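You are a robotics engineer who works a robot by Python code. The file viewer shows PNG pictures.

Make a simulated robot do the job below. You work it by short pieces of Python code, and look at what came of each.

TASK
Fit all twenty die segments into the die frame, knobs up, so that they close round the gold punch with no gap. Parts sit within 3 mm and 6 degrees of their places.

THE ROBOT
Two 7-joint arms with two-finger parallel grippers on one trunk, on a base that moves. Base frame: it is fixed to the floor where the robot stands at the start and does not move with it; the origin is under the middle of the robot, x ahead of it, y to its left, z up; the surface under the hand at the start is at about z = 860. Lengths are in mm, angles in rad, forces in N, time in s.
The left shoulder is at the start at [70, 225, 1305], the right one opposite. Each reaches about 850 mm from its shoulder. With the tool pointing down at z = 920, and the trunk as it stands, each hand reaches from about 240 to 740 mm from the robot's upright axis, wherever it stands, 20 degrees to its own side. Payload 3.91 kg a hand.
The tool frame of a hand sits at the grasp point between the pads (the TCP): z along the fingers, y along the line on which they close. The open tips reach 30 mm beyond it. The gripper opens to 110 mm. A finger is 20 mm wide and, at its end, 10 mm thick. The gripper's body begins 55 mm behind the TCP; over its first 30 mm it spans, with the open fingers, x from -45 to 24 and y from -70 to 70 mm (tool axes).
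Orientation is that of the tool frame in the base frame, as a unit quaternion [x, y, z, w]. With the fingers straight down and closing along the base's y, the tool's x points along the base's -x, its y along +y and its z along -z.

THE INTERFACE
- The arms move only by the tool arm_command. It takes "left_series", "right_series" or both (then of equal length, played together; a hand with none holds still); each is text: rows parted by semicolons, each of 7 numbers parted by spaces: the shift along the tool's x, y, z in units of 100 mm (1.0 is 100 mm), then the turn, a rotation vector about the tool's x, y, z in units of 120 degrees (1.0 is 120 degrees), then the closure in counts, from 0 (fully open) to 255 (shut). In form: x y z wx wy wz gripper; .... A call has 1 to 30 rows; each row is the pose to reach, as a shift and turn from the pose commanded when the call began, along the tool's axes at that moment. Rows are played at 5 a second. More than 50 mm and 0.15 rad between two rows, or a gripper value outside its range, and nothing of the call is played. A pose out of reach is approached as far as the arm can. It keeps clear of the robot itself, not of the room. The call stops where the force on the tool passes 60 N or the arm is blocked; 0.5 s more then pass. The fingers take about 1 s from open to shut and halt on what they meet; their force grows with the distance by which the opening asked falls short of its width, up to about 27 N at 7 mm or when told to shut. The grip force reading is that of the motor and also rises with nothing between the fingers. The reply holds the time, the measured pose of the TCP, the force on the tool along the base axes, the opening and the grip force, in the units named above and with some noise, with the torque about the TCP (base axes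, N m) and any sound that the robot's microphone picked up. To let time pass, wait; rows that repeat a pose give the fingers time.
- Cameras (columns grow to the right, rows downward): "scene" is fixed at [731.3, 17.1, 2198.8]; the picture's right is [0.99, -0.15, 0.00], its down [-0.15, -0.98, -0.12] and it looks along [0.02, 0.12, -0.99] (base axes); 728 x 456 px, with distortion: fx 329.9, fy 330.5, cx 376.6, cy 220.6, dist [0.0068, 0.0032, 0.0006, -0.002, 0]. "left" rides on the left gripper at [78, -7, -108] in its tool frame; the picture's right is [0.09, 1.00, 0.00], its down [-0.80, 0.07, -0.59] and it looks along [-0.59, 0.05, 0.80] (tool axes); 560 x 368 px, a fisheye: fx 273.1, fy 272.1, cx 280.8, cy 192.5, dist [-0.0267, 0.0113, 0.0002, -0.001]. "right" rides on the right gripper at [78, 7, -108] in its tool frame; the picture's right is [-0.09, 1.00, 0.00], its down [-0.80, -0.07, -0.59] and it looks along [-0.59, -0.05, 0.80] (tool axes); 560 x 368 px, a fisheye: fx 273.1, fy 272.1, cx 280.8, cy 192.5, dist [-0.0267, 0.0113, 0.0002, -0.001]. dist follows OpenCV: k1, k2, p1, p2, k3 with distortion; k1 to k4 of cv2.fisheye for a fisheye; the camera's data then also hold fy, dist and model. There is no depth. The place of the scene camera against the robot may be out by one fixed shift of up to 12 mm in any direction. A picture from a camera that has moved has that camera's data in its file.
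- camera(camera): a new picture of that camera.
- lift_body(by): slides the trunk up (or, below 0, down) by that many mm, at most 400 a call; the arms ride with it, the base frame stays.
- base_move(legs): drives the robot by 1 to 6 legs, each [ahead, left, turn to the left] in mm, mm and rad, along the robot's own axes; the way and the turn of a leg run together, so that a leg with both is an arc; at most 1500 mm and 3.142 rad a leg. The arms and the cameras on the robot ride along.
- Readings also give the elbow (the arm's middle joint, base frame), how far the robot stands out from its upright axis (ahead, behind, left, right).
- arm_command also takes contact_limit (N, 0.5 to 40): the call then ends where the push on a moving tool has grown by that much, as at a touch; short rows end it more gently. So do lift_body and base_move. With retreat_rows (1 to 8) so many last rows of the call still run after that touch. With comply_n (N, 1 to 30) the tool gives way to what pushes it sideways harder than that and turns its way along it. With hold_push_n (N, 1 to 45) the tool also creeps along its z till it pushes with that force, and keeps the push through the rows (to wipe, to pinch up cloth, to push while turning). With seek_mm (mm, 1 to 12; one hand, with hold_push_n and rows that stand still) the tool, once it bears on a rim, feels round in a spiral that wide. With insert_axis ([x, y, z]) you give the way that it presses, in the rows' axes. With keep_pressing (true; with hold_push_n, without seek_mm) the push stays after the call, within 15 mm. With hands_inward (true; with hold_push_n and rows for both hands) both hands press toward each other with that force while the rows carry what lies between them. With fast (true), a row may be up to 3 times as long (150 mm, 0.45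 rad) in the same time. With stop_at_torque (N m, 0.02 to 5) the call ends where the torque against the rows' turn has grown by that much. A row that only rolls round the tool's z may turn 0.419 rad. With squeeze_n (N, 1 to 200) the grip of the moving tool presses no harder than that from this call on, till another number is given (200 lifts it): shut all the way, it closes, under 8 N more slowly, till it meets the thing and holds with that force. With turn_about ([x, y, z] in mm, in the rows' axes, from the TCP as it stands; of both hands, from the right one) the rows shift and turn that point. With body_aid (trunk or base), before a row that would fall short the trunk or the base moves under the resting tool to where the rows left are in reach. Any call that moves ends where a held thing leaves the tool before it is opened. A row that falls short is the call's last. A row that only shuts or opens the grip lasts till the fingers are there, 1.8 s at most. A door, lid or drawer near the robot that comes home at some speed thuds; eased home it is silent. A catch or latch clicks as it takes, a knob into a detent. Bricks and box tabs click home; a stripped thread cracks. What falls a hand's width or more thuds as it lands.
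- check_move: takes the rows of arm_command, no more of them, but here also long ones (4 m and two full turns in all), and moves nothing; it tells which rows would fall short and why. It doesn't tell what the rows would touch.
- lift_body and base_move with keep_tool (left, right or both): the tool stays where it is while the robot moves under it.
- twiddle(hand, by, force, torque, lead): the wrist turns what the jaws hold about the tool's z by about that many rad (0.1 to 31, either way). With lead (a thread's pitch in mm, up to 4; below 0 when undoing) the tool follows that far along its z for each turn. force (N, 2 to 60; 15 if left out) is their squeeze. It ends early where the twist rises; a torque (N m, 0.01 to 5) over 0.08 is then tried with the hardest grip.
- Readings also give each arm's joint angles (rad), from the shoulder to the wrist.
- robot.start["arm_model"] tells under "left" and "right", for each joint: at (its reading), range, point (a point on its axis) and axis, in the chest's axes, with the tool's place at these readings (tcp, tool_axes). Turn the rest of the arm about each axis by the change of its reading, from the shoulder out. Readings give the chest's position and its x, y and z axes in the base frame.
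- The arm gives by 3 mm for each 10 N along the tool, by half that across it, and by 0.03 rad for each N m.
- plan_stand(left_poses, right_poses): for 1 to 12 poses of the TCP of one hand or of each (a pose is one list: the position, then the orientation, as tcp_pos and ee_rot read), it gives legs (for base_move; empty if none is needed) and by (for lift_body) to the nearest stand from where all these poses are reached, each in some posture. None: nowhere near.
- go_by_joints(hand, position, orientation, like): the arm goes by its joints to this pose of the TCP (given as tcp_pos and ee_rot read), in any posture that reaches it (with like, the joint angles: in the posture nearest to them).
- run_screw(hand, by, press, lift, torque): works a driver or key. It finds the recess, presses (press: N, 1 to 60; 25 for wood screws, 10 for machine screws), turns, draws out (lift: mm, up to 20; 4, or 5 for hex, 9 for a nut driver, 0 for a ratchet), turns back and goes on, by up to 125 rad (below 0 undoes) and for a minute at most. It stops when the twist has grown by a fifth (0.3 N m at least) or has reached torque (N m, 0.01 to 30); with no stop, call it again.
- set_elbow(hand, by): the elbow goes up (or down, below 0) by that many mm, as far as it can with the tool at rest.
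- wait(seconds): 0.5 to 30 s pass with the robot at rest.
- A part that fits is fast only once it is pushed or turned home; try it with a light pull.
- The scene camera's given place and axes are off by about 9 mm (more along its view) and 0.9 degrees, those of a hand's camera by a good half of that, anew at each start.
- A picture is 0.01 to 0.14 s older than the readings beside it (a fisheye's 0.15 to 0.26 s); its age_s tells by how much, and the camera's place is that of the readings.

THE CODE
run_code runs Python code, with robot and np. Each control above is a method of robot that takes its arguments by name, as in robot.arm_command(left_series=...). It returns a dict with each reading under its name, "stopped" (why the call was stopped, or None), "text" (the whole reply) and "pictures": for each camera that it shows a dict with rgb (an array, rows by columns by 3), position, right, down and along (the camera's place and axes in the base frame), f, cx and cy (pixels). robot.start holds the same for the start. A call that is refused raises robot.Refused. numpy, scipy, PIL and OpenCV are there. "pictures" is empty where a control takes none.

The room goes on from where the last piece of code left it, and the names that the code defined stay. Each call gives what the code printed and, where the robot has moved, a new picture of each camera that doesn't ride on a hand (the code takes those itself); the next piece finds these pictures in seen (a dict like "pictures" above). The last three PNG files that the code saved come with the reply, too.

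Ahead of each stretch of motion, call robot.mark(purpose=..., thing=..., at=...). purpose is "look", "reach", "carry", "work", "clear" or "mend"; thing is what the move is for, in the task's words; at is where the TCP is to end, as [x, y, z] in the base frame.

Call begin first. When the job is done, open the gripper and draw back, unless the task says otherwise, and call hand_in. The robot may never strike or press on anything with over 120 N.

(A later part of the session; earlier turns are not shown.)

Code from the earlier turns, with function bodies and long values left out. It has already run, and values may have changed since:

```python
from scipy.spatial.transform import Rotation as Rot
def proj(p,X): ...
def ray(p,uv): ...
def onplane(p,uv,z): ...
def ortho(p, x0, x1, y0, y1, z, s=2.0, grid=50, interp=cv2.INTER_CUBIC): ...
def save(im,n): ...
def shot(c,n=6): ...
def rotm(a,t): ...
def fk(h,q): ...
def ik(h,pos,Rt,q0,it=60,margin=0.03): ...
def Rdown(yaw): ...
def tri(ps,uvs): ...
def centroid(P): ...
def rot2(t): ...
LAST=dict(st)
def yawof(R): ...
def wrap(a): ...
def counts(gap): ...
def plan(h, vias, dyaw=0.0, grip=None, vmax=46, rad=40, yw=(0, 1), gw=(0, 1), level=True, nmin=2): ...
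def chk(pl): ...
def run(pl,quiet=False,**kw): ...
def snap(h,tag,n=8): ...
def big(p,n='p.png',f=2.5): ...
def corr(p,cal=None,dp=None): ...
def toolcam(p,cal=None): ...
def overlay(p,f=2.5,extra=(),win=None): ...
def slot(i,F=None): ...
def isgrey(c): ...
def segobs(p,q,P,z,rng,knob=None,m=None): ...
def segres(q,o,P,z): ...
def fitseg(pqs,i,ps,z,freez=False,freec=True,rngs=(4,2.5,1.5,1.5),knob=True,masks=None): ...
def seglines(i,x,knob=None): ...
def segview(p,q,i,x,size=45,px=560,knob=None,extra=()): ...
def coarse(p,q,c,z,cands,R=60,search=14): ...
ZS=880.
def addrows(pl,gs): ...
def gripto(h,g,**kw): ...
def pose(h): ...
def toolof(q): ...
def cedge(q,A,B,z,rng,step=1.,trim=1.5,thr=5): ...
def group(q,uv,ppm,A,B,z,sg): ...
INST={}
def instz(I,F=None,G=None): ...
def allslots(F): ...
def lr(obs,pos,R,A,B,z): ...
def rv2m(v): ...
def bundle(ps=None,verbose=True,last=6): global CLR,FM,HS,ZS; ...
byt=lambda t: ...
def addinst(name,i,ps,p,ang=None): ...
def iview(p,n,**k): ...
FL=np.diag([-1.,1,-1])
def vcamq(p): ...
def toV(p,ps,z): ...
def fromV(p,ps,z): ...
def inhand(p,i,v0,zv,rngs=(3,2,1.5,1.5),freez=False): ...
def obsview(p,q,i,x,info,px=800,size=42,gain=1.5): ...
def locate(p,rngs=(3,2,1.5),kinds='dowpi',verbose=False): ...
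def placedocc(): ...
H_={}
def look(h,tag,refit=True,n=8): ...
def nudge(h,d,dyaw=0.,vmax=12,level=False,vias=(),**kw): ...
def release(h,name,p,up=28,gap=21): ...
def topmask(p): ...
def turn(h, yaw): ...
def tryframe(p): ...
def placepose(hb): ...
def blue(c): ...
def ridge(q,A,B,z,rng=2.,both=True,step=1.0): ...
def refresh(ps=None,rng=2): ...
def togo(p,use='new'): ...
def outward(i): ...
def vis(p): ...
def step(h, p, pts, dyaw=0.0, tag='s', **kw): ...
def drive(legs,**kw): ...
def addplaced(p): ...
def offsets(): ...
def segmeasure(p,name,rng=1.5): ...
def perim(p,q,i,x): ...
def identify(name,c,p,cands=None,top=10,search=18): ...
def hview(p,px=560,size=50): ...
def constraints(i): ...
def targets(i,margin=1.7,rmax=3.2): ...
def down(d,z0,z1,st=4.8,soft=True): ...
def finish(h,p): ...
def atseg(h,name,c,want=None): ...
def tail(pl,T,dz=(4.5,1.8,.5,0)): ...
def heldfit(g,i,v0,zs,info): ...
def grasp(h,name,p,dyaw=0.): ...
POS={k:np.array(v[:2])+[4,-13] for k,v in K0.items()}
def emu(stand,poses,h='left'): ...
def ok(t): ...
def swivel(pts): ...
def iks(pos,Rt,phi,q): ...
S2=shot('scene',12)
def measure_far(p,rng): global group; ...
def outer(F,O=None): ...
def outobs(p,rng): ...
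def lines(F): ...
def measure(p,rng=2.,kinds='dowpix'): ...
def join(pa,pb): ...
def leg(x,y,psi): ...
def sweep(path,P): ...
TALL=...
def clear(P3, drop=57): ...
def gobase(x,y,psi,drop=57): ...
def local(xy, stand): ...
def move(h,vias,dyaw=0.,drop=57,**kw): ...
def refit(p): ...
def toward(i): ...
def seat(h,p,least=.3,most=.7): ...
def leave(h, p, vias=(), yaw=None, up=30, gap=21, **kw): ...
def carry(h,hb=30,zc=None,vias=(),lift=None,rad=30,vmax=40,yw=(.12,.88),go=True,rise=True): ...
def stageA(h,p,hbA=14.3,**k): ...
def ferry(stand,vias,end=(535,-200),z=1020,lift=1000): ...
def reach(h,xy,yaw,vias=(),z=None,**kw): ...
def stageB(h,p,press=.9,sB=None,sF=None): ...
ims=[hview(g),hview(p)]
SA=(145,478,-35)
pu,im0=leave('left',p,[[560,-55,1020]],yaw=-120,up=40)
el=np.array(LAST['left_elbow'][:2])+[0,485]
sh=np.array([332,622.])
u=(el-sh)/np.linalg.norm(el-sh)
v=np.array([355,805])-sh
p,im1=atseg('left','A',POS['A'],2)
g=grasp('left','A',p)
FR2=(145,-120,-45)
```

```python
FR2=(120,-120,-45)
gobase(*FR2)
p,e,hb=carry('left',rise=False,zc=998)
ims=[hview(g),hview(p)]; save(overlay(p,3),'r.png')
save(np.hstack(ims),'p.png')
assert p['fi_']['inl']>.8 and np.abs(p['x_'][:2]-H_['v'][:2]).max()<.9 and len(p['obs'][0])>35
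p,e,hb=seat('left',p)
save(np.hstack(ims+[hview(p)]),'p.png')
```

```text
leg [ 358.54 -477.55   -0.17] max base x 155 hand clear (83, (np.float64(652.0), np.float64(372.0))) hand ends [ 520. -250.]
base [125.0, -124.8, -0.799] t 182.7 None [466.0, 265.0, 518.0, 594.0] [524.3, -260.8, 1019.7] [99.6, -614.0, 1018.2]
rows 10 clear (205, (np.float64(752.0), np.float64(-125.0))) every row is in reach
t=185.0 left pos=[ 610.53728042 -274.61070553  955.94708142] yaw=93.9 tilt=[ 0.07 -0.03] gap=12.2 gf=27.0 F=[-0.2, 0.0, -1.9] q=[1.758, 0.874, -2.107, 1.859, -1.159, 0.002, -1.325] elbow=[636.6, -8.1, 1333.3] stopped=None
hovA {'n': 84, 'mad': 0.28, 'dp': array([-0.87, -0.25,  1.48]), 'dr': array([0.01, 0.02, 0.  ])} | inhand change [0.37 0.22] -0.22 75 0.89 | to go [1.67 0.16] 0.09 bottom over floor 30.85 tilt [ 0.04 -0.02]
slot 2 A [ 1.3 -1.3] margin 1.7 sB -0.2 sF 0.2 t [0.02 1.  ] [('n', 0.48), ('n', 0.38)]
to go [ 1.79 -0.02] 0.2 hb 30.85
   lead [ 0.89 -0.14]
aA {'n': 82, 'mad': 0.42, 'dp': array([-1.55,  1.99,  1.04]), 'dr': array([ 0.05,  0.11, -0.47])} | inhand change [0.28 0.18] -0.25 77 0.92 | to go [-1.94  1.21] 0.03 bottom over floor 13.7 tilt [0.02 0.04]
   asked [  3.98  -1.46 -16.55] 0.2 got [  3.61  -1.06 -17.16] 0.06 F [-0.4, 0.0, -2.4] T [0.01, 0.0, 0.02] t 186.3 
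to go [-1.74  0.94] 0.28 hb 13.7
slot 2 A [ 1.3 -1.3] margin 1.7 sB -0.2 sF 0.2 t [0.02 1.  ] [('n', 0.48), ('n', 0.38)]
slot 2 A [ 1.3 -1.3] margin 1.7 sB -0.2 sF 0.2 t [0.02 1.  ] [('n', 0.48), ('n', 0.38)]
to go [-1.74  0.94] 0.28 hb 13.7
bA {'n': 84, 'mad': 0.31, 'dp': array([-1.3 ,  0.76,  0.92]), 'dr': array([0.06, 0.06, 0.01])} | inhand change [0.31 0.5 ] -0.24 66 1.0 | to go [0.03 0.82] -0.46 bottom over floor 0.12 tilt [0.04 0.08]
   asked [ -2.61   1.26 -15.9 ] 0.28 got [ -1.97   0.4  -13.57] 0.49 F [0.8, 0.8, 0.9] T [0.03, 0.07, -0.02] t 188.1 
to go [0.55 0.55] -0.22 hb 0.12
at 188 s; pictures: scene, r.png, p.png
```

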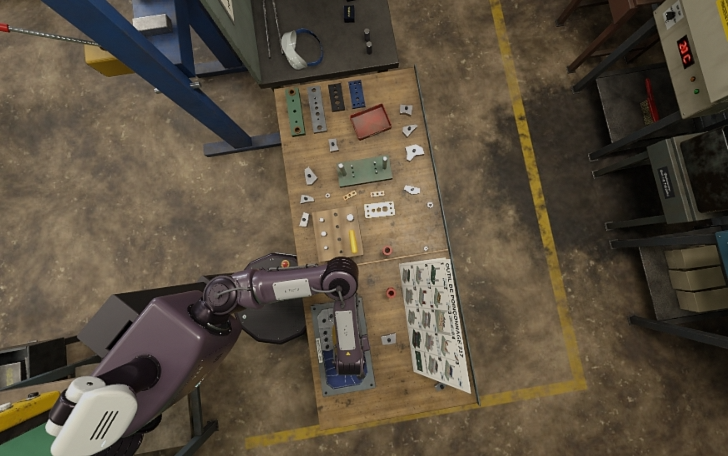

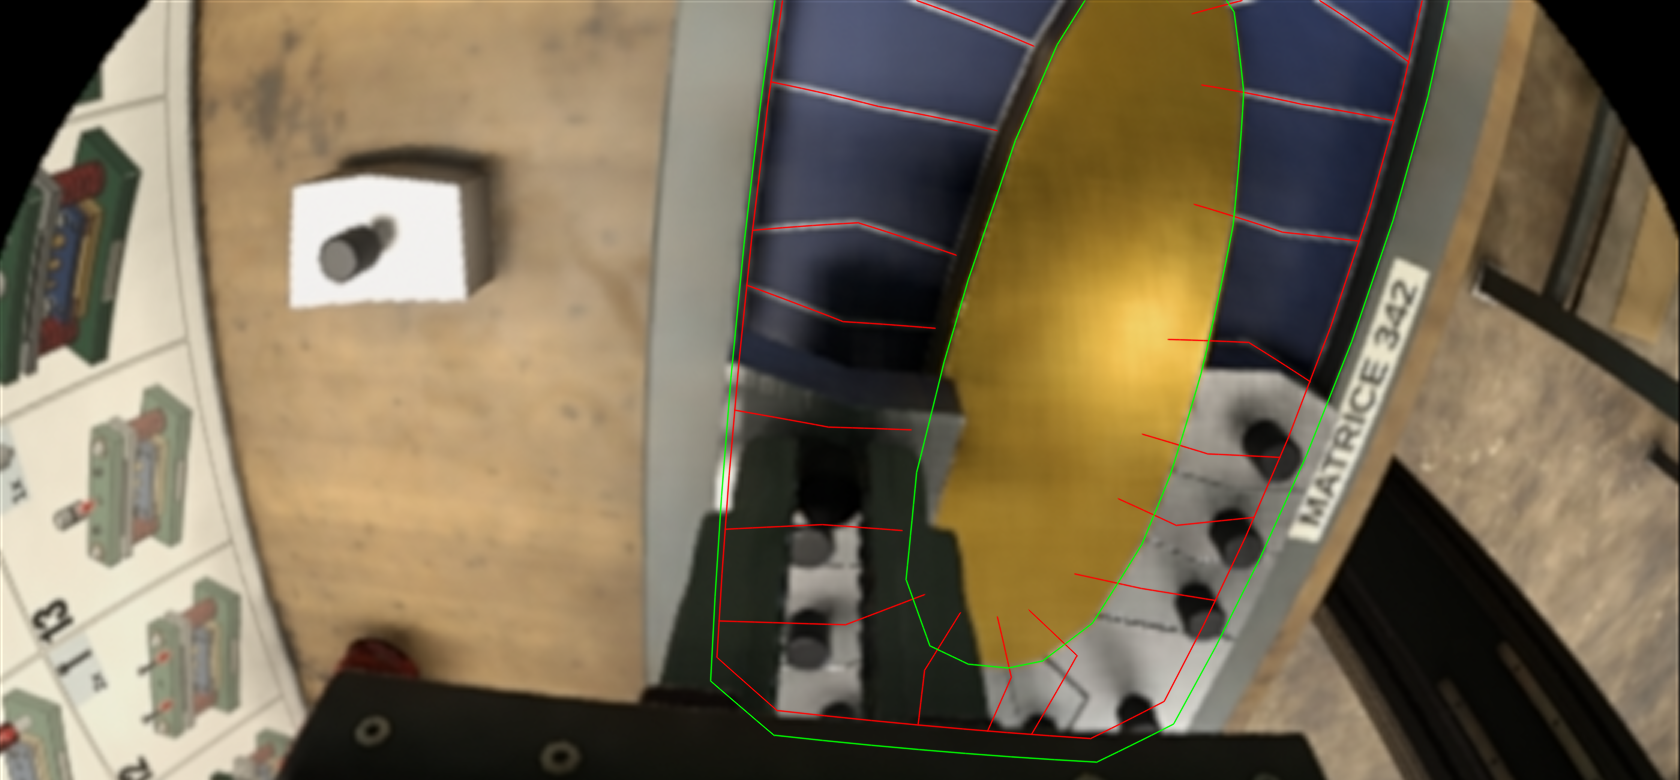

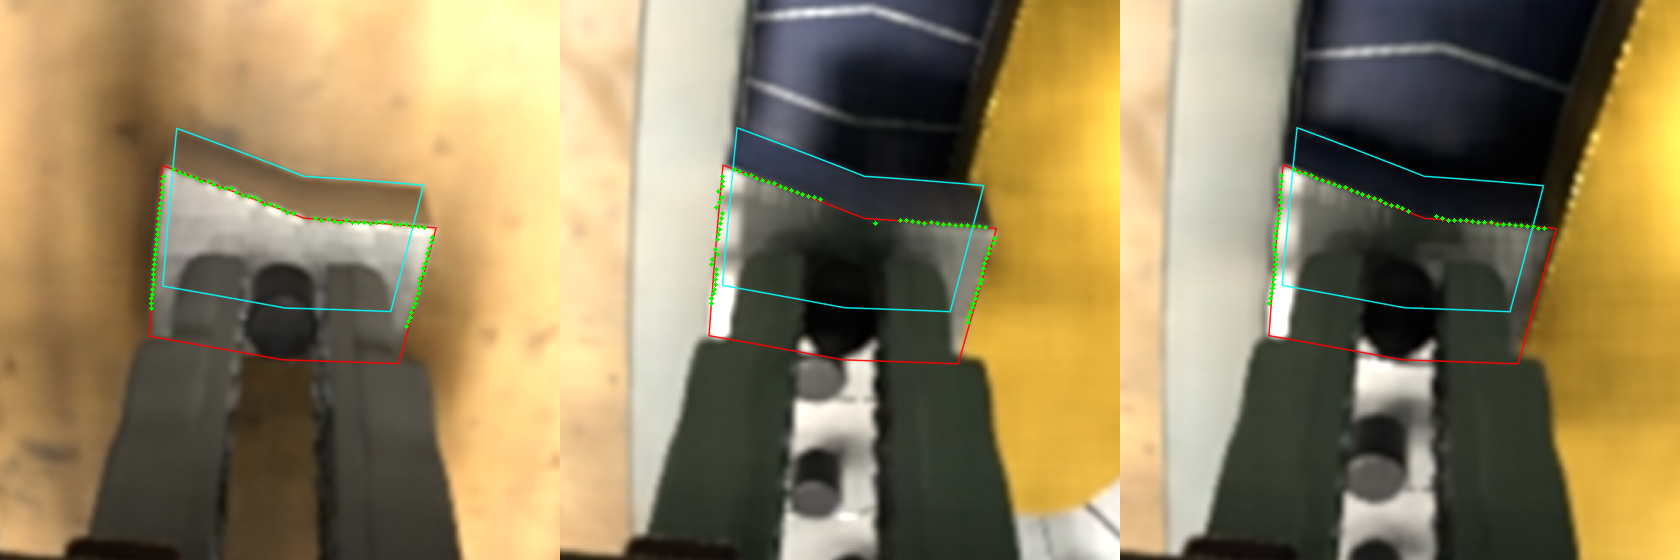

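```python
import inspect
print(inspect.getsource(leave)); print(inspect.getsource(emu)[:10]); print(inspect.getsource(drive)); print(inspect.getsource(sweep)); print(TALL)
print(LAST['robot x, y, heading'], pose('left')[0], np.degrees(yawof(pose('left')[1])), LAST['left_joint angles'])
print({k:(I['slot'],I['where']) for k,I in INST.items()})
for i in range(20): print(i,centroid(slot(i)).round(1), outward(i).round(2), slot(i).round(0).tolist())
s=shot('scene',4); print(type(s))
```

```text
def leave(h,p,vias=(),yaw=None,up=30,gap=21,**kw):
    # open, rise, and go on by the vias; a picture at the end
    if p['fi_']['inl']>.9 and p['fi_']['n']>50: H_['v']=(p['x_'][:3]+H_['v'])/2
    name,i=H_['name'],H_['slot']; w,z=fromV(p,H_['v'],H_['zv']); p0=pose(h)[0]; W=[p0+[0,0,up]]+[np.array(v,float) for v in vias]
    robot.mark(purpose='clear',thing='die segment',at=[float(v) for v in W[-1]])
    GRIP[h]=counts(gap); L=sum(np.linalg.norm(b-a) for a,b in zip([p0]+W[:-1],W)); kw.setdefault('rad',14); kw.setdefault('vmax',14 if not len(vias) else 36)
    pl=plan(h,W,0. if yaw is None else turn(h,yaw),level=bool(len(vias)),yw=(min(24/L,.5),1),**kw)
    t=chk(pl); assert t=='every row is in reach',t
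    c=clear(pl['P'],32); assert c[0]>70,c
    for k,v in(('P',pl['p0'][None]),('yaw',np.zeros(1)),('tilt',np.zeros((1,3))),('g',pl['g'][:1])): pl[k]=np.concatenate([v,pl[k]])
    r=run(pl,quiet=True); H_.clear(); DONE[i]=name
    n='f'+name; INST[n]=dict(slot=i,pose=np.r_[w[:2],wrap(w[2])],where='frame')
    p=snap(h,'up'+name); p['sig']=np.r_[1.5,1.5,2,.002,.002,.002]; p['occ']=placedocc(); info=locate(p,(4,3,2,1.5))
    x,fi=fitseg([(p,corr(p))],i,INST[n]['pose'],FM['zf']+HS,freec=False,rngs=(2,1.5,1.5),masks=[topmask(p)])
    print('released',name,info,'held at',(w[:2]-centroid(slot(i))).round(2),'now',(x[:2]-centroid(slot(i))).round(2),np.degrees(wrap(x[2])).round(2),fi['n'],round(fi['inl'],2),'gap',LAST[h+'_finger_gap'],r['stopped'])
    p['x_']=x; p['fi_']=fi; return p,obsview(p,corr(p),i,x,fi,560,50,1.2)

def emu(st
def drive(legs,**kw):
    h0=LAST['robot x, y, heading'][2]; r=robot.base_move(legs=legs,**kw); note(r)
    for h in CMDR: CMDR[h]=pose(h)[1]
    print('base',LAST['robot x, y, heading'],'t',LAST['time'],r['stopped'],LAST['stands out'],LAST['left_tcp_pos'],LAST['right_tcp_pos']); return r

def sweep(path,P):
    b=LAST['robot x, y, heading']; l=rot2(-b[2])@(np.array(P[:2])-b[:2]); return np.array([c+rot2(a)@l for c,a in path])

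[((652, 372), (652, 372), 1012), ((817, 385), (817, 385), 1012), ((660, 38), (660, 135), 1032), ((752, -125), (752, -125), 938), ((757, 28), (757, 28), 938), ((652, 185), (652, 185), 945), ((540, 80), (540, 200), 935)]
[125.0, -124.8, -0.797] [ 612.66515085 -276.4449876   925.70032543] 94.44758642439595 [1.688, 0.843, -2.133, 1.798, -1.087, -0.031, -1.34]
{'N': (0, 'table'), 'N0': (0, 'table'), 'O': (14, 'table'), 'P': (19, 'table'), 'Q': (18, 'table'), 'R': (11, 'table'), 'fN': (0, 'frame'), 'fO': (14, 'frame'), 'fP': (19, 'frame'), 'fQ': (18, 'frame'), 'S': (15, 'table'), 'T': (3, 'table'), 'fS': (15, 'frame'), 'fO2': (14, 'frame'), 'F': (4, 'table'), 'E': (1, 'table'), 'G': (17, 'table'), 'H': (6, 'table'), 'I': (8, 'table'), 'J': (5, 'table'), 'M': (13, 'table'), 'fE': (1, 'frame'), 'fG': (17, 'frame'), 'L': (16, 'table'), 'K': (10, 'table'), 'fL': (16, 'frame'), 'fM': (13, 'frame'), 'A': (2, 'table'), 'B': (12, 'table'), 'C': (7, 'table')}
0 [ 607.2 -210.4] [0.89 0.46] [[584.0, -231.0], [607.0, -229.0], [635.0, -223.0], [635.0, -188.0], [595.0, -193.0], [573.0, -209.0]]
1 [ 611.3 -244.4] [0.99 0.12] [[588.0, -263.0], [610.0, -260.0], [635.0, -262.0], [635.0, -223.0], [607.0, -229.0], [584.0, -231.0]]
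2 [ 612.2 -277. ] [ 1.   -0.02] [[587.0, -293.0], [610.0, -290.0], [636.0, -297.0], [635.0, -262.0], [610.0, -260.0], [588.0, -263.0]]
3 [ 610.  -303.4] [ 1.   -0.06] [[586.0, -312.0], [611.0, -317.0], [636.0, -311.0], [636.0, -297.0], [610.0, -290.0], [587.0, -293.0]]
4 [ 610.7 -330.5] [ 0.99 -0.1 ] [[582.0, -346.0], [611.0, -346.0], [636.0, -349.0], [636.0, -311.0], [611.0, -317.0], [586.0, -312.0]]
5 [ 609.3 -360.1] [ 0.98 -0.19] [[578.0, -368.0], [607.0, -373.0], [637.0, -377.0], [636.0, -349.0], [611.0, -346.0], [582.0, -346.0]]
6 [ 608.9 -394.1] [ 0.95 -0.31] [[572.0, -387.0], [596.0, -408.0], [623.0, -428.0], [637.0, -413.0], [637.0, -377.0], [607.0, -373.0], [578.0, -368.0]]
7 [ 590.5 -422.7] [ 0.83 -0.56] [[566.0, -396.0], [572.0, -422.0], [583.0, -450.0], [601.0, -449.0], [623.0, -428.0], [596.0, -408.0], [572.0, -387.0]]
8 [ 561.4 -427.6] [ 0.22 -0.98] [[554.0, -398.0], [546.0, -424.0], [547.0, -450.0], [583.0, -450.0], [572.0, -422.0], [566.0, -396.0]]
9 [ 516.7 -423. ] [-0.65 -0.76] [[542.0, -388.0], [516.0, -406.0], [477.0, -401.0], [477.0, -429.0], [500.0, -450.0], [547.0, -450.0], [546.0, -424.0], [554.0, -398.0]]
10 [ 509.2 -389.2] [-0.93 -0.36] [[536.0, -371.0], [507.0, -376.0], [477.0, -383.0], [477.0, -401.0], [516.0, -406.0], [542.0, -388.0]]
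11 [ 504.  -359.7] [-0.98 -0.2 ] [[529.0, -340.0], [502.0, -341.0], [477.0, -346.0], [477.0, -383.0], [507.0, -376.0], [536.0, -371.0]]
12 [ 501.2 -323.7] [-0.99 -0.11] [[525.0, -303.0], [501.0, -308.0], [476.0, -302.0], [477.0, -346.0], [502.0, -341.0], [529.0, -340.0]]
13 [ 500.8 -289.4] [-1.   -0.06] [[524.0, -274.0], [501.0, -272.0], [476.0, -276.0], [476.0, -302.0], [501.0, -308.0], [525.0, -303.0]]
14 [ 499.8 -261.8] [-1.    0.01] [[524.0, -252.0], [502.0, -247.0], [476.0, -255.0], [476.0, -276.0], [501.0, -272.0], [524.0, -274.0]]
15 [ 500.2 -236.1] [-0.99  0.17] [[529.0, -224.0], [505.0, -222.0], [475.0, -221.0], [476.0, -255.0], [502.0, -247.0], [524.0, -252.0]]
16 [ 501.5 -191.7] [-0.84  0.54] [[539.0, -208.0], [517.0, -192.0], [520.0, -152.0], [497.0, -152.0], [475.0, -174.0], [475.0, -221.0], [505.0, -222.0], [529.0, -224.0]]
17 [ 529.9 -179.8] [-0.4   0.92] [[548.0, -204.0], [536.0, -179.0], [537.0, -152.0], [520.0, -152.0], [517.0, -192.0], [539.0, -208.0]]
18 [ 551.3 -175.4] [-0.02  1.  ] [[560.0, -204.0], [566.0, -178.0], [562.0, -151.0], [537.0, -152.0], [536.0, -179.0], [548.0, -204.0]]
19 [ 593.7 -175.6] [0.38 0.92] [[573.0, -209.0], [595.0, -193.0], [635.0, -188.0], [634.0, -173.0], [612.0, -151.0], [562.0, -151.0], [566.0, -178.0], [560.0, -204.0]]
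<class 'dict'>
at 188 s; pictures: none, as the robot has not moved
```

```python
from PIL import Image
im=Image.fromarray(np.clip(s['rgb'],0,255).astype(np.uint8)).resize((1456,912),Image.LANCZOS); im.save('sc.png')
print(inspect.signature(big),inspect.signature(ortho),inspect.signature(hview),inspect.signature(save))
save(hview(p),'h.png')
for st in [(145,-380,-45,0),(140,-350,-45,0),(140,-300,-45,0),(130,-420,-45,0)]:
    print(st,emu(st,[(700,-520,1020,94-360),(908,-503,958,26-270),(908,-503,914,26-270)]))
    print(st,emu(st,[(700,-520,1020,94),(908,-503,958,26+90),(908,-503,914,26+90)]))
```

```text
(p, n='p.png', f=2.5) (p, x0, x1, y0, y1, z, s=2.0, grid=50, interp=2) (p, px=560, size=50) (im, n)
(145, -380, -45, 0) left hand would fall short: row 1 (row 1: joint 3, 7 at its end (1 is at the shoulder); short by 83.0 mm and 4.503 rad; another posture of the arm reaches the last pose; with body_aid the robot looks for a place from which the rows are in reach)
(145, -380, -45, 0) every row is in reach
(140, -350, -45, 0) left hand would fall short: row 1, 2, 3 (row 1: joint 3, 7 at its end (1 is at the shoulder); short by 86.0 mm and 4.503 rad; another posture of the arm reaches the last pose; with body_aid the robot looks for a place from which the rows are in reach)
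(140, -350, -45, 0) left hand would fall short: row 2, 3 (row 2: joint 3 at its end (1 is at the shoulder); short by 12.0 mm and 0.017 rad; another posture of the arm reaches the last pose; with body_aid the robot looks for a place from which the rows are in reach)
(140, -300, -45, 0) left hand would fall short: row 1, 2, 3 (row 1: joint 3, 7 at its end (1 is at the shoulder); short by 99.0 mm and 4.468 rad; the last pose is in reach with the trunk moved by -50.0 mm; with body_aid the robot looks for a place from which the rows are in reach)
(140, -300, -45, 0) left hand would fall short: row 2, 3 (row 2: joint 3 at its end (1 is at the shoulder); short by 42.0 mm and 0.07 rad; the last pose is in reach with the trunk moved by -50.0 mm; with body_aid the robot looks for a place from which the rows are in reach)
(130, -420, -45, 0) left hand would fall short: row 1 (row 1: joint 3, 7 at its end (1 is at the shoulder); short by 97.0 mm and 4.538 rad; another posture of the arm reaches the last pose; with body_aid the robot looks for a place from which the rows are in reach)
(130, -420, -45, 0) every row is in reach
at 188 s; pictures: scene, sc.png, h.png
```

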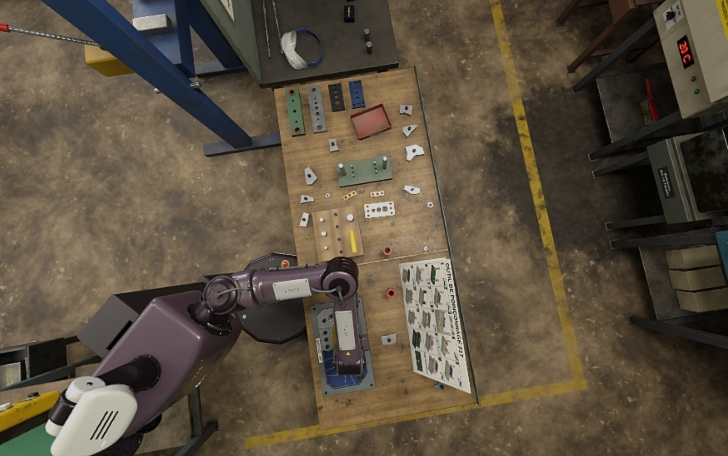

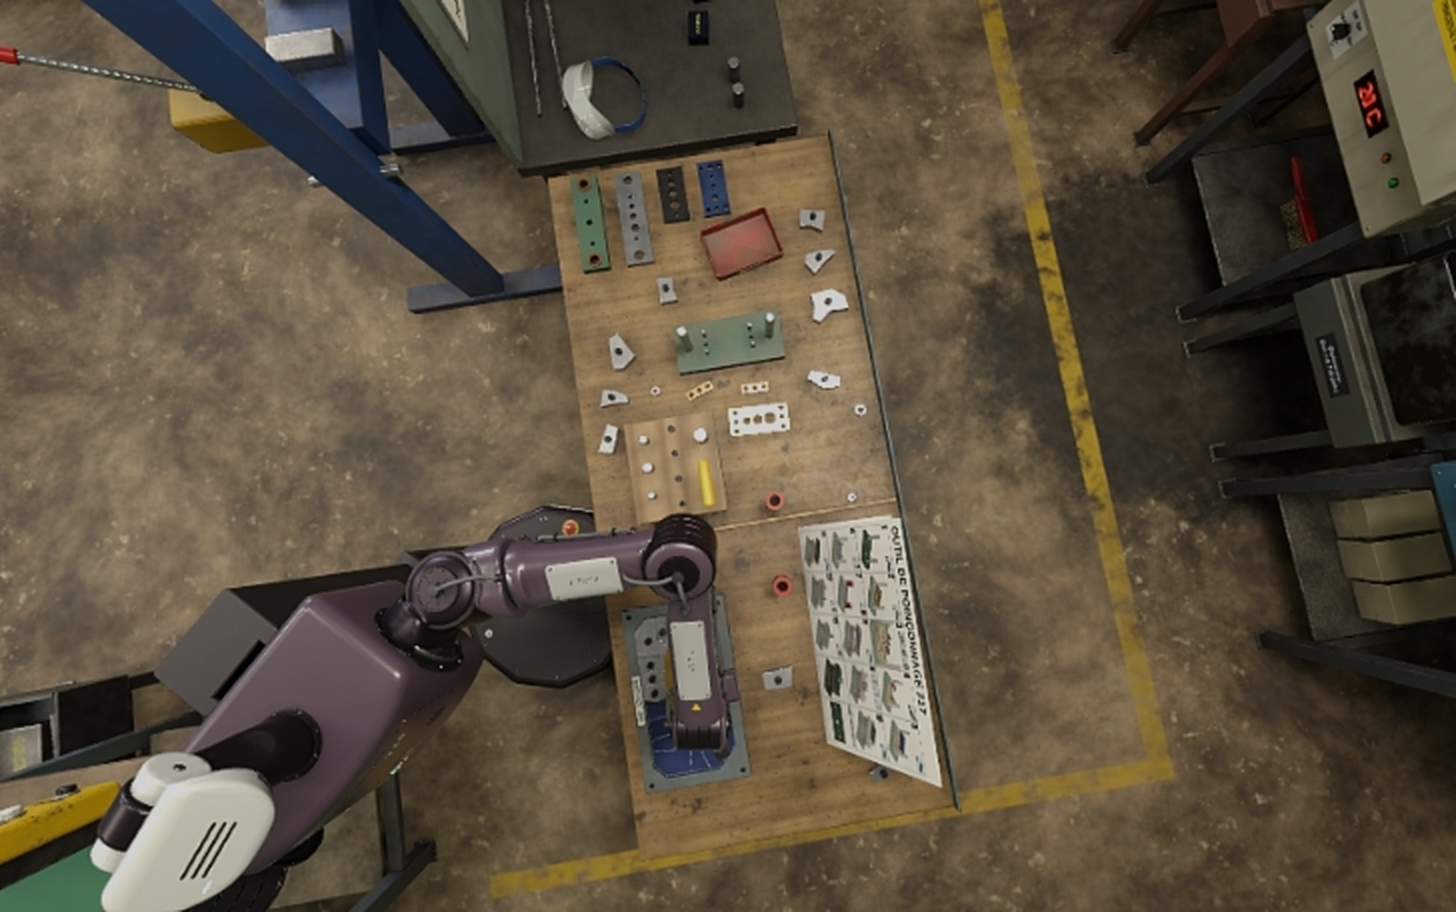

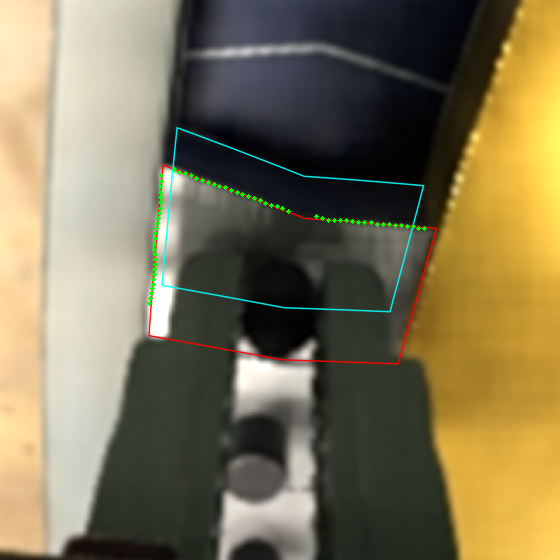

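```python
pu,im0=leave('left',p,vias=[[640,-295,1005]],yaw=90,up=40)
robot.mark(purpose='reach',thing='die segment',at=[908.,-503.,float(ZS+36)])
gobase(145,-385,-45,drop=32)
p1=snap('left','waytoT'); big(p1,'a.png',2)
print(pose('left')[0],np.degrees(yawof(pose('left')[1])))
save(im0,'b.png')
```

```text
released A {'n': 101, 'mad': 0.29, 'dp': array([ 0.  ,  0.05, -0.25]), 'dr': array([0.04, 0.05, 0.05])} held at [-0.29 -0.68] now [-0.16 -0.68] 0.13 92 1.0 gap 21.3 None
leg [ 199.11 -168.7     0.01] max base x 145 hand clear (225, 'poster') hand ends [ 661. -547.]
base [141.9, -388.3, -0.783] t 193.4 None [567.0, 265.0, 516.0, 594.0] [661.7, -548.0, 1002.0] [125.9, -875.7, 1017.6]
[ 662.06403255 -549.32463188 1002.59168752] 90.7908163291161
at 193 s; pictures: scene, a.png, b.png
```

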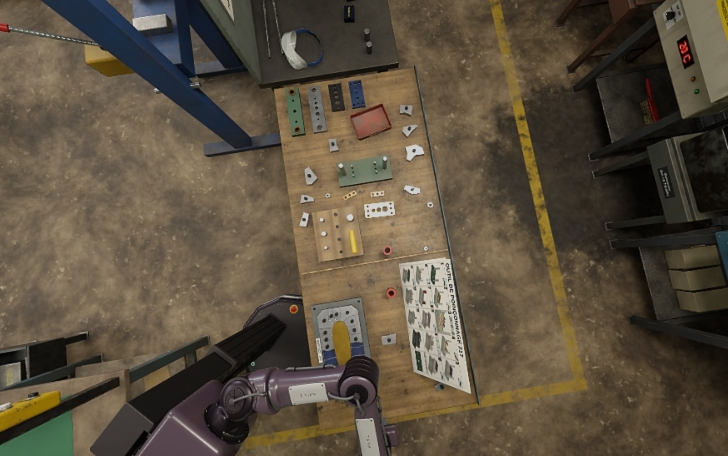

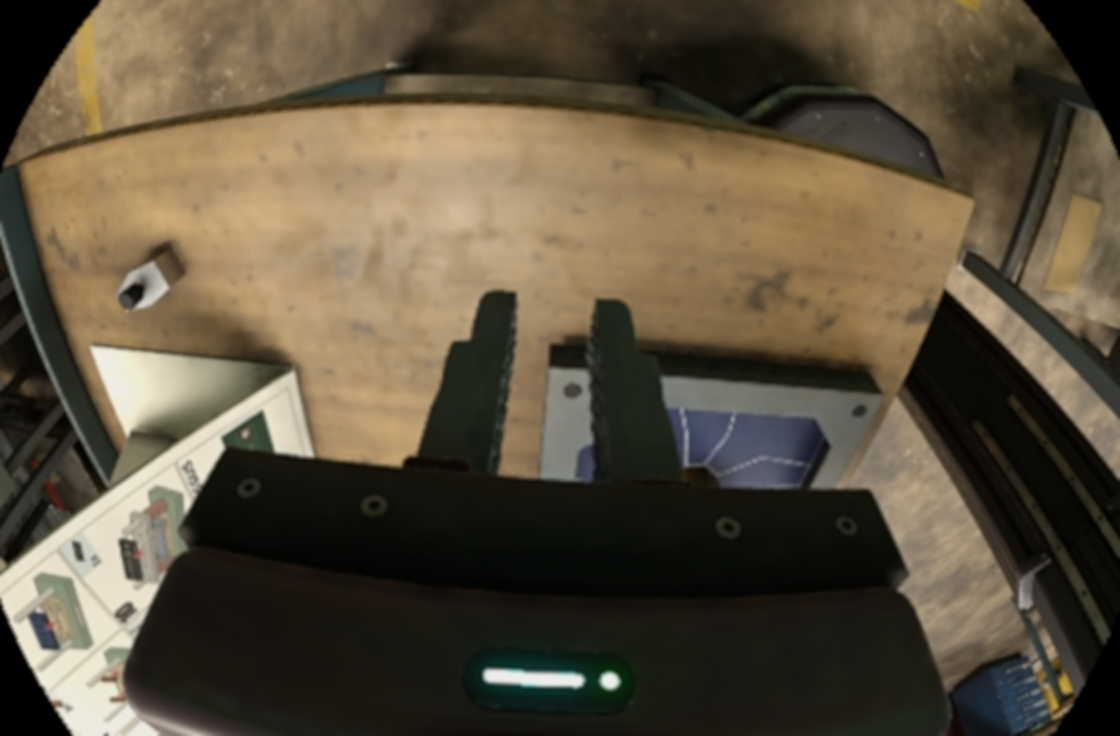

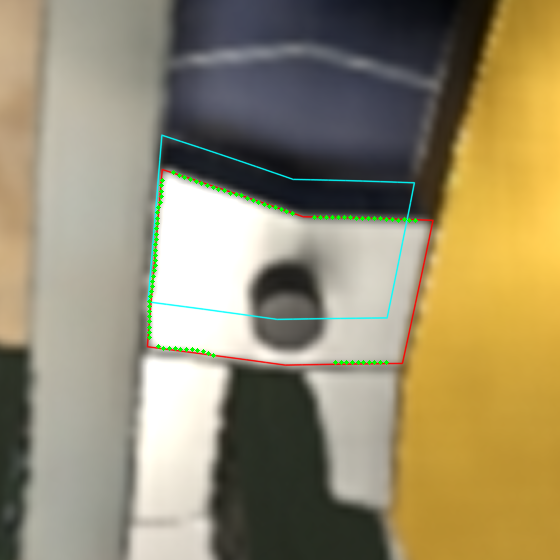

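```python
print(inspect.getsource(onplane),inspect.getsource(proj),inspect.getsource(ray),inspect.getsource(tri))
q=corr(p1)
for uv,z in(((293/2,367/2),864),((92/2,346/2),862),((131/2,296/2),893)):
    print(onplane(q,np.array([uv]),z))
sc=shot('scene',4)
from PIL import ImageDraw
ims=[]
for pp,f_ in((q,2),(sc,2)):
    im=Image.fromarray(np.clip(pp['rgb'],0,255).astype(np.uint8)); im=im.resize((im.width*f_,im.height*f_),Image.LANCZOS); d=ImageDraw.Draw(im)
    Z=np.linspace(862,1130,20); E=np.c_[822+(Z-860)*.53,np.full(20,-437.),Z]
    for u in proj(pp,E): d.ellipse([u[0]*f_-1,u[1]*f_-1,u[0]*f_+3,u[1]*f_+3],fill='red')
    ims.append(im)
ims[0].save('a.png'); ims[1].crop((740,640,1040,880)).resize((1200,960),Image.LANCZOS).save('b.png')
```

```text
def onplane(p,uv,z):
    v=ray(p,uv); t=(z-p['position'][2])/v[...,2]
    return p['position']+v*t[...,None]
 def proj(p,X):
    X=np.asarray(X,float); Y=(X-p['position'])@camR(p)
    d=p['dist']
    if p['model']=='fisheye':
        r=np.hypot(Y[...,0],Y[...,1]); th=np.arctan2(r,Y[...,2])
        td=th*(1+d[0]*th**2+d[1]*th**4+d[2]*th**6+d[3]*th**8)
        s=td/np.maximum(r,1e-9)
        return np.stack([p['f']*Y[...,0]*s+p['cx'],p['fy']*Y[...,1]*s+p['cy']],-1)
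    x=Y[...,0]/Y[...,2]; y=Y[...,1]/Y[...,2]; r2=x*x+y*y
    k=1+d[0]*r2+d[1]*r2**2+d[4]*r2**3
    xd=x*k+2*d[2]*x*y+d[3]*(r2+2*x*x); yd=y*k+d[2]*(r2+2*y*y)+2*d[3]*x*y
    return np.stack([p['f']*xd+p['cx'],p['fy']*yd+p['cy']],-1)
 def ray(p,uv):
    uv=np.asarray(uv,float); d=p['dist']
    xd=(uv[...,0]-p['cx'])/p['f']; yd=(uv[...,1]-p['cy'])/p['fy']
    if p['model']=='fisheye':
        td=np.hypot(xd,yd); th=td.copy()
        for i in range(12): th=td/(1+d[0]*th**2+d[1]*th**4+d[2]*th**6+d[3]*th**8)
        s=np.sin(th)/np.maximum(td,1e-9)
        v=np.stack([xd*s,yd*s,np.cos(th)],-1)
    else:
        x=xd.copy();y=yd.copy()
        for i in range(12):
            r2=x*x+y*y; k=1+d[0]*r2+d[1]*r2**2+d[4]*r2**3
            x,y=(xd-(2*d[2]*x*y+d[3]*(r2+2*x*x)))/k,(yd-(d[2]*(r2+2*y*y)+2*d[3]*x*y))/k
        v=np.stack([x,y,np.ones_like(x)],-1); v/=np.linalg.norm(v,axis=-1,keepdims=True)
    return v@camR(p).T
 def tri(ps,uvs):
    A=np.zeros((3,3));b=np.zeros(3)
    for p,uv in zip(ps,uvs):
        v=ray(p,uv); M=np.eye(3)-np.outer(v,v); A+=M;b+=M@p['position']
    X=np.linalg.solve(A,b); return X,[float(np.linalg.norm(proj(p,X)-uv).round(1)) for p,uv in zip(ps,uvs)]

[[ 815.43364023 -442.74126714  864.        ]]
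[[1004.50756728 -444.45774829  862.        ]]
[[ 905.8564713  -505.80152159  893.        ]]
at 193 s; pictures: a.png, b.png
```

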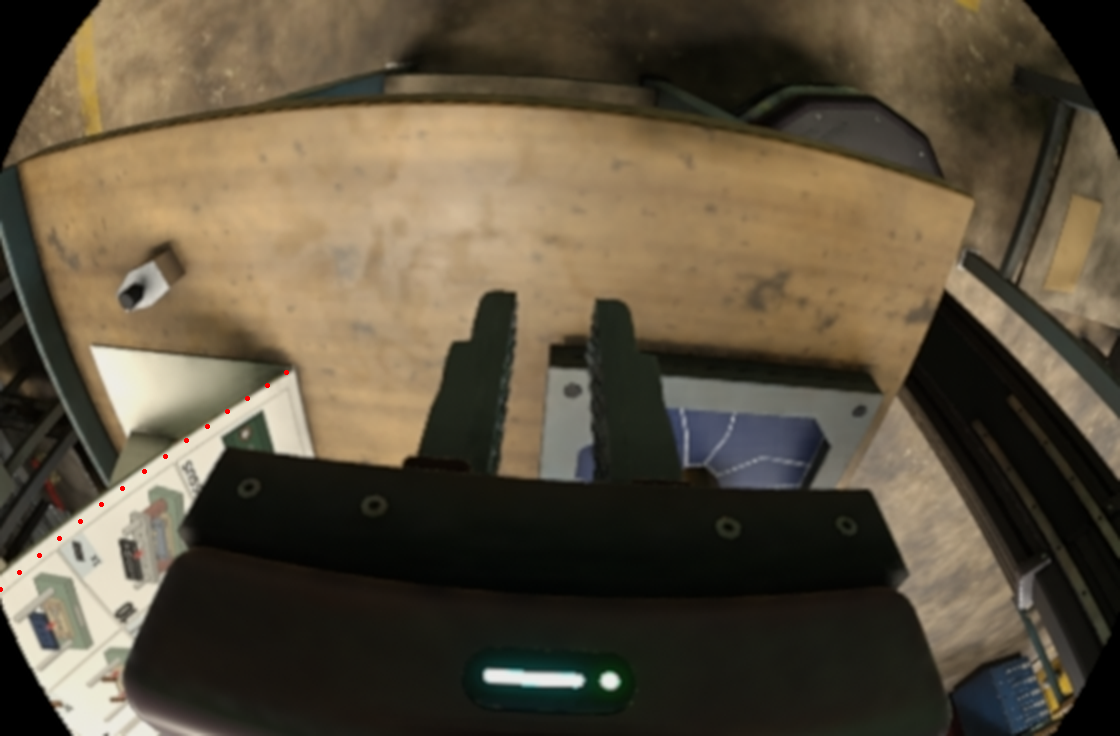

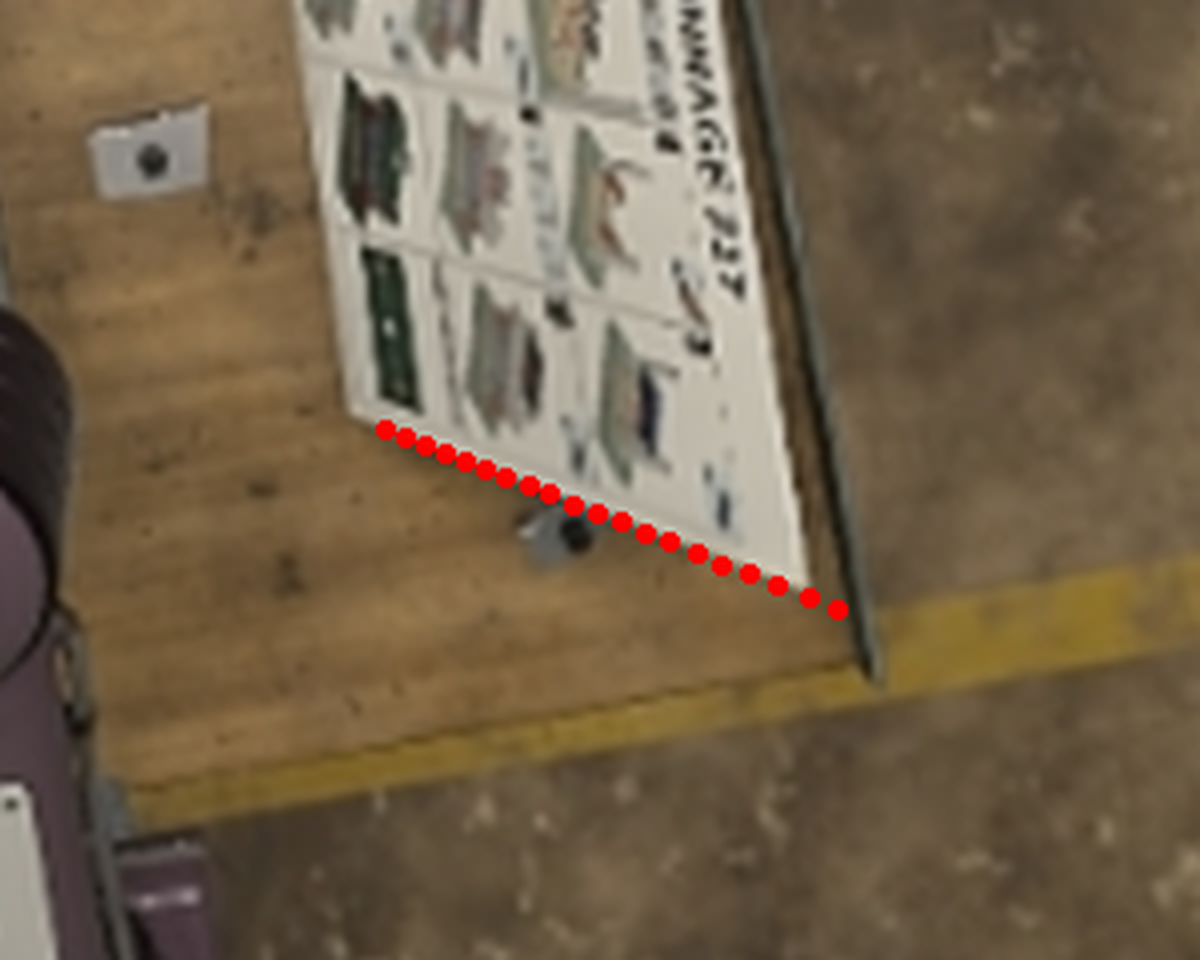

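```python
LN=dict(V=np.eye(3),T=np.eye(3),deg=0.)
def setlean(deg,which='VT'):
    for k in which: LN[k]=rotm([0,1,0],-np.radians(deg))
    if 'V' in which: LN['deg']=deg
def FV(): return LN['V'].T@FL
def toV(p,ps,z):
    tp,Rt=toolof(corr(p)); W=Rt@FV(); X=W.T@(np.r_[ps[:2],z]-tp); return np.r_[X[:2],wrap(ps[2]-yawof(Rt))],X[2]
def fromV(p,ps,z):
    tp,Rt=toolof(corr(p)); X=tp+Rt@FV()@np.r_[ps[:2],z]; return np.r_[X[:2],wrap(ps[2]+yawof(Rt))],X[2]
def vcamq(p):
    q=toolcam(p); M=FV().T; return {**q,'position':M@q['position'],'right':M@q['right'],'down':M@q['down'],'along':M@q['along']}
src=inspect.getsource(plan).replace("Rdown(y0)@R0_.T","Rdown(y0)@LN['T']@R0_.T"); _plan_src=src; exec(src)
src=inspect.getsource(grasp).replace("tp=toolof(q)[0]; d=np.r_[x[:2],ZS+36]-tp","tp,Rt_=toolof(q); d=np.r_[x[:2]-27*Rt_[:2,2]/-Rt_[2,2]*(LN['deg']>0),ZS+36+.08*LN['deg']]-tp"); _grasp_src=src; exec(src)
print(FL)
setlean(10)
pl=plan('left',[[860,-548,985],[906,-535,968],[906,-516,958]],turn('left',92),grip=counts(34),gw=(.1,.8),rad=25)
print(chk(pl),len(pl['P']))
pl2=plan('left',[[860,-548,985],[906,-535,968],[906,-516,958],[906,-510,915]],turn('left',92),grip=counts(34),gw=(.1,.8),rad=25); print(chk(pl2))
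Rf=rotm([0,0,1],pl['yaw'][-1])@Rot.from_rotvec(pl['tilt'][-1]).as_matrix()@pl['R0']; print(Rf.round(3))
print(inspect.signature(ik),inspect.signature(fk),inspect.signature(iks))
```

```text
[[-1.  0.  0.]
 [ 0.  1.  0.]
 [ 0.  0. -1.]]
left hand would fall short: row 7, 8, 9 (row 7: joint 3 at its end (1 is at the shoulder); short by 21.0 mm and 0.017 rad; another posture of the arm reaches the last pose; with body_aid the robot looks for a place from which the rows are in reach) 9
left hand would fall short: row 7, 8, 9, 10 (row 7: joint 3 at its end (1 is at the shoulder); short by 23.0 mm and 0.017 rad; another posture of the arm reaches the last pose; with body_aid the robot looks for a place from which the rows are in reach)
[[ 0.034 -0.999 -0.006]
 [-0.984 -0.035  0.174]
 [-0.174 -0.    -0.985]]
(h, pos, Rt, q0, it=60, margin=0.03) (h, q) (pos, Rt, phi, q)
at 193 s; pictures: scene
```

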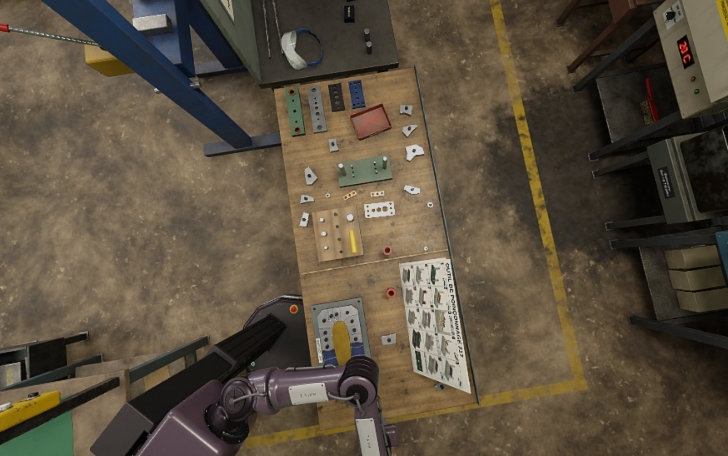

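```python
def emu2(stand,poses,h='left'):
    xb,yb,psi,dz=stand; b=LAST['robot x, y, heading']; p0,R0_=pose(h); rows=[]
    for (x,y,z,yaw,ln) in poses:
        w=np.r_[rot2(b[2]-np.radians(psi))@(np.array([x,y])-[xb,yb])+b[:2],z-dz]
        Rt=Rdown(np.radians(yaw-psi)+b[2])@rotm([0,1,0],-np.radians(ln))
        rows.append(' '.join(f'{v:.4f}' for v in np.r_[R0_.T@(w-p0)/100,Rot.from_matrix(R0_.T@Rt).as_rotvec()/np.radians(120)])+' 0')
    try: return robot.check_move(**{h+'_series':'; '.join(rows)})['text']
    except Exception as ex: return 'refused '+str(ex)
b=LAST['robot x, y, heading']; cur=(b[0],b[1],np.degrees(b[2]))
for st,ln in [(cur+(0,),0),(cur+(0,),4),(cur+(0,),7),(cur+(-30,),10),(cur+(-50,),10),((150,-440,-45,0),10),((150,-470,-45,0),10),((150,-500,-50,0),10)]:
    print(np.round(st),ln,emu2(st,[(780,-548,990,91,ln/2),(860,-548,980,92,ln),(906,-535,965,92,ln),(906,-516,950,92,ln),(906,-510,915,92,ln)])[:200])
print(LAST['left_joint angles'],LAST['left_elbow'],LAST['chest position'],LAST['trunk travel left (down, up)'])
```

```text
[ 142. -388.  -45.    0.] 0 every row is in reach
[ 142. -388.  -45.    0.] 4 left hand would fall short: row 3, 4, 5 (row 3: joint 3 at its end (1 is at the shoulder); short by 22.0 mm and 0.0 rad; another posture of the arm reaches the last pose; with body_aid the robot looks
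[ 142. -388.  -45.    0.] 7 left hand would fall short: row 3, 4, 5 (row 3: joint 3 at its end (1 is at the shoulder); short by 37.0 mm and 0.0 rad; another posture of the arm reaches the last pose; with body_aid the robot looks
[ 142. -388.  -45.  -30.] 10 left hand would fall short: row 3, 4, 5 (row 3: joint 3 at its end (1 is at the shoulder); short by 50.0 mm and 0.0 rad; another posture of the arm reaches the last pose; with body_aid the robot looks
[ 142. -388.  -45.  -50.] 10 left hand would fall short: row 3, 4, 5 (row 3: joint 3 at its end (1 is at the shoulder); short by 49.0 mm and 0.0 rad; another posture of the arm reaches the last pose; with body_aid the robot looks
[ 150 -440  -45    0] 10 left hand would fall short: row 3 (row 3: joint 3 at its end (1 is at the shoulder); short by 7.0 mm and 0.0 rad; another posture of the arm reaches the last pose; with body_aid the robot looks for a 
[ 150 -470  -45    0] 10 every row is in reach
[ 150 -500  -50    0] 10 every row is in reach
[1.833, 0.848, -2.066, 1.765, -1.243, 0.108, -1.452] [647.7, -273.6, 1360.1] [146.3, -390.4, 1311.3] [-806.0, 134.0]
at 193 s; pictures: scene
```

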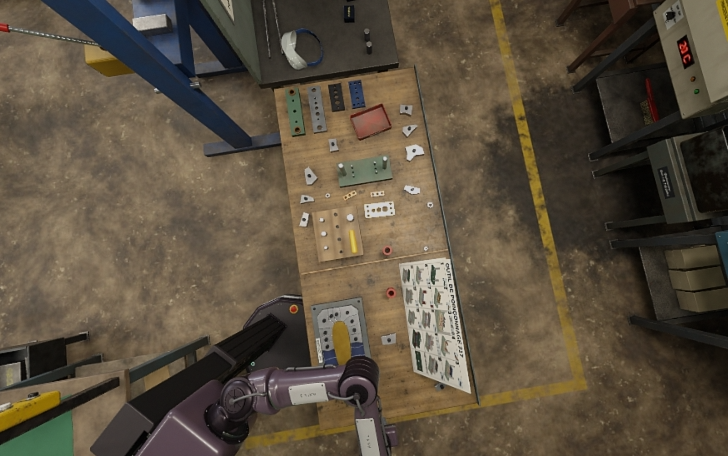

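```python
r_=shot('right',4); big(r_,'a.png',2); print(r_['position'],r_['along'],r_['right'],r_['down']); print(LAST['right_elbow'],LAST['right_tcp_pos'])
```

```text
[  65.1 -924.6 1124.6] [ 0.4549  0.3803 -0.8053] [-0.64    0.7683  0.0013] [0.6192 0.5148 0.5929]
[-159.8, -830.5, 1319.7] [125.9, -875.7, 1017.6]
at 193 s; pictures: a.png
```

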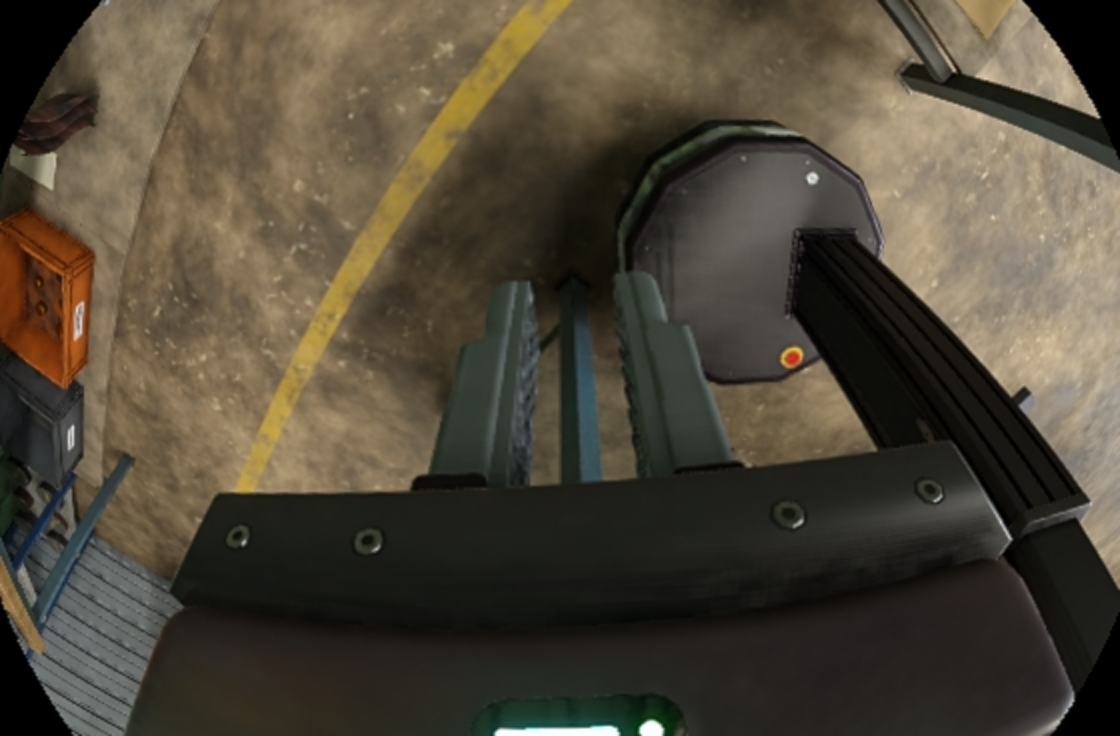

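```python
print(onplane(r_,np.array([[285,140.]]),0), onplane(r_,np.array([[50,140.]]),0))
robot.mark(purpose='reach',thing='die segment',at=[906.,-511.,float(ZS+36)])
gobase(149,-475,-45,drop=32)
pl=plan('left',[[860,-565,985],[906,-535,966],[906,-519,958]],turn('left',92),grip=counts(34),gw=(.1,.8),rad=25)
pl['tilt']=pl['tilt'][-1][None]*np.minimum(np.arange(1,len(pl['P'])+1)/(len(pl['P'])*.6),1)[:,None]
tail(pl,[906,-517,957],(0,))
t=chk(pl); print(t,len(pl['P'])); assert t=='every row is in reach'
r=run(pl)
p,im=atseg('left','T',INST['T']['pose'][:2],3); big(p,'a.png',2)
print(INST['T'],pose('left'))
```

```text
[[ 460.39384781 -568.64530623    0.        ]] [[ 1278.00813852 -1696.13951693     0.        ]]
leg [ 66.26 -56.37  -0.  ] max base x 149 hand clear (587, (np.float64(660.0), np.float64(38.0))) hand ends [ 669. -637.]
base [155.2, -476.9, -0.787] t 195.1 None [568.0, 265.0, 515.0, 595.0] [668.8, -636.7, 1002.5] [133.8, -963.3, 1016.9]
every row is in reach 10
t=198.4 left pos=[ 905.02232562 -516.91779574  957.08029238] yaw=92.3 tilt=[-0.54  9.8 ] gap=33.3 gf=0.1 F=[0.2, -0.7, -0.1] q=[1.597, 0.607, -2.342, 0.614, -1.25, 0.51, -2.25] elbow=[654.3, -433.0, 1304.2] stopped=None
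T [(0.96, 3, 25, 956, 0.21), (0.52, 10, 27, 733, 0.35), (0.49, 3, 198, 873, 0.16), (0.49, 8, 297, 915, 0.26), (0.43, 5, 222, 769, 0.37)] [ 909.5 -503.7]
{'slot': 3, 'pose': array([ 909.54879396, -503.6666813 ,    0.44534424]), 'where': 'table'} (array([ 905.02232562, -516.91779574,  957.08029238]), array([[ 0.03930996, -0.99918267, -0.00941869],
       [-0.98442654, -0.04034233,  0.17110491],
       [-0.17134504,  0.00254588, -0.98520779]]))
at 198 s; pictures: scene, q.png, a.png
```

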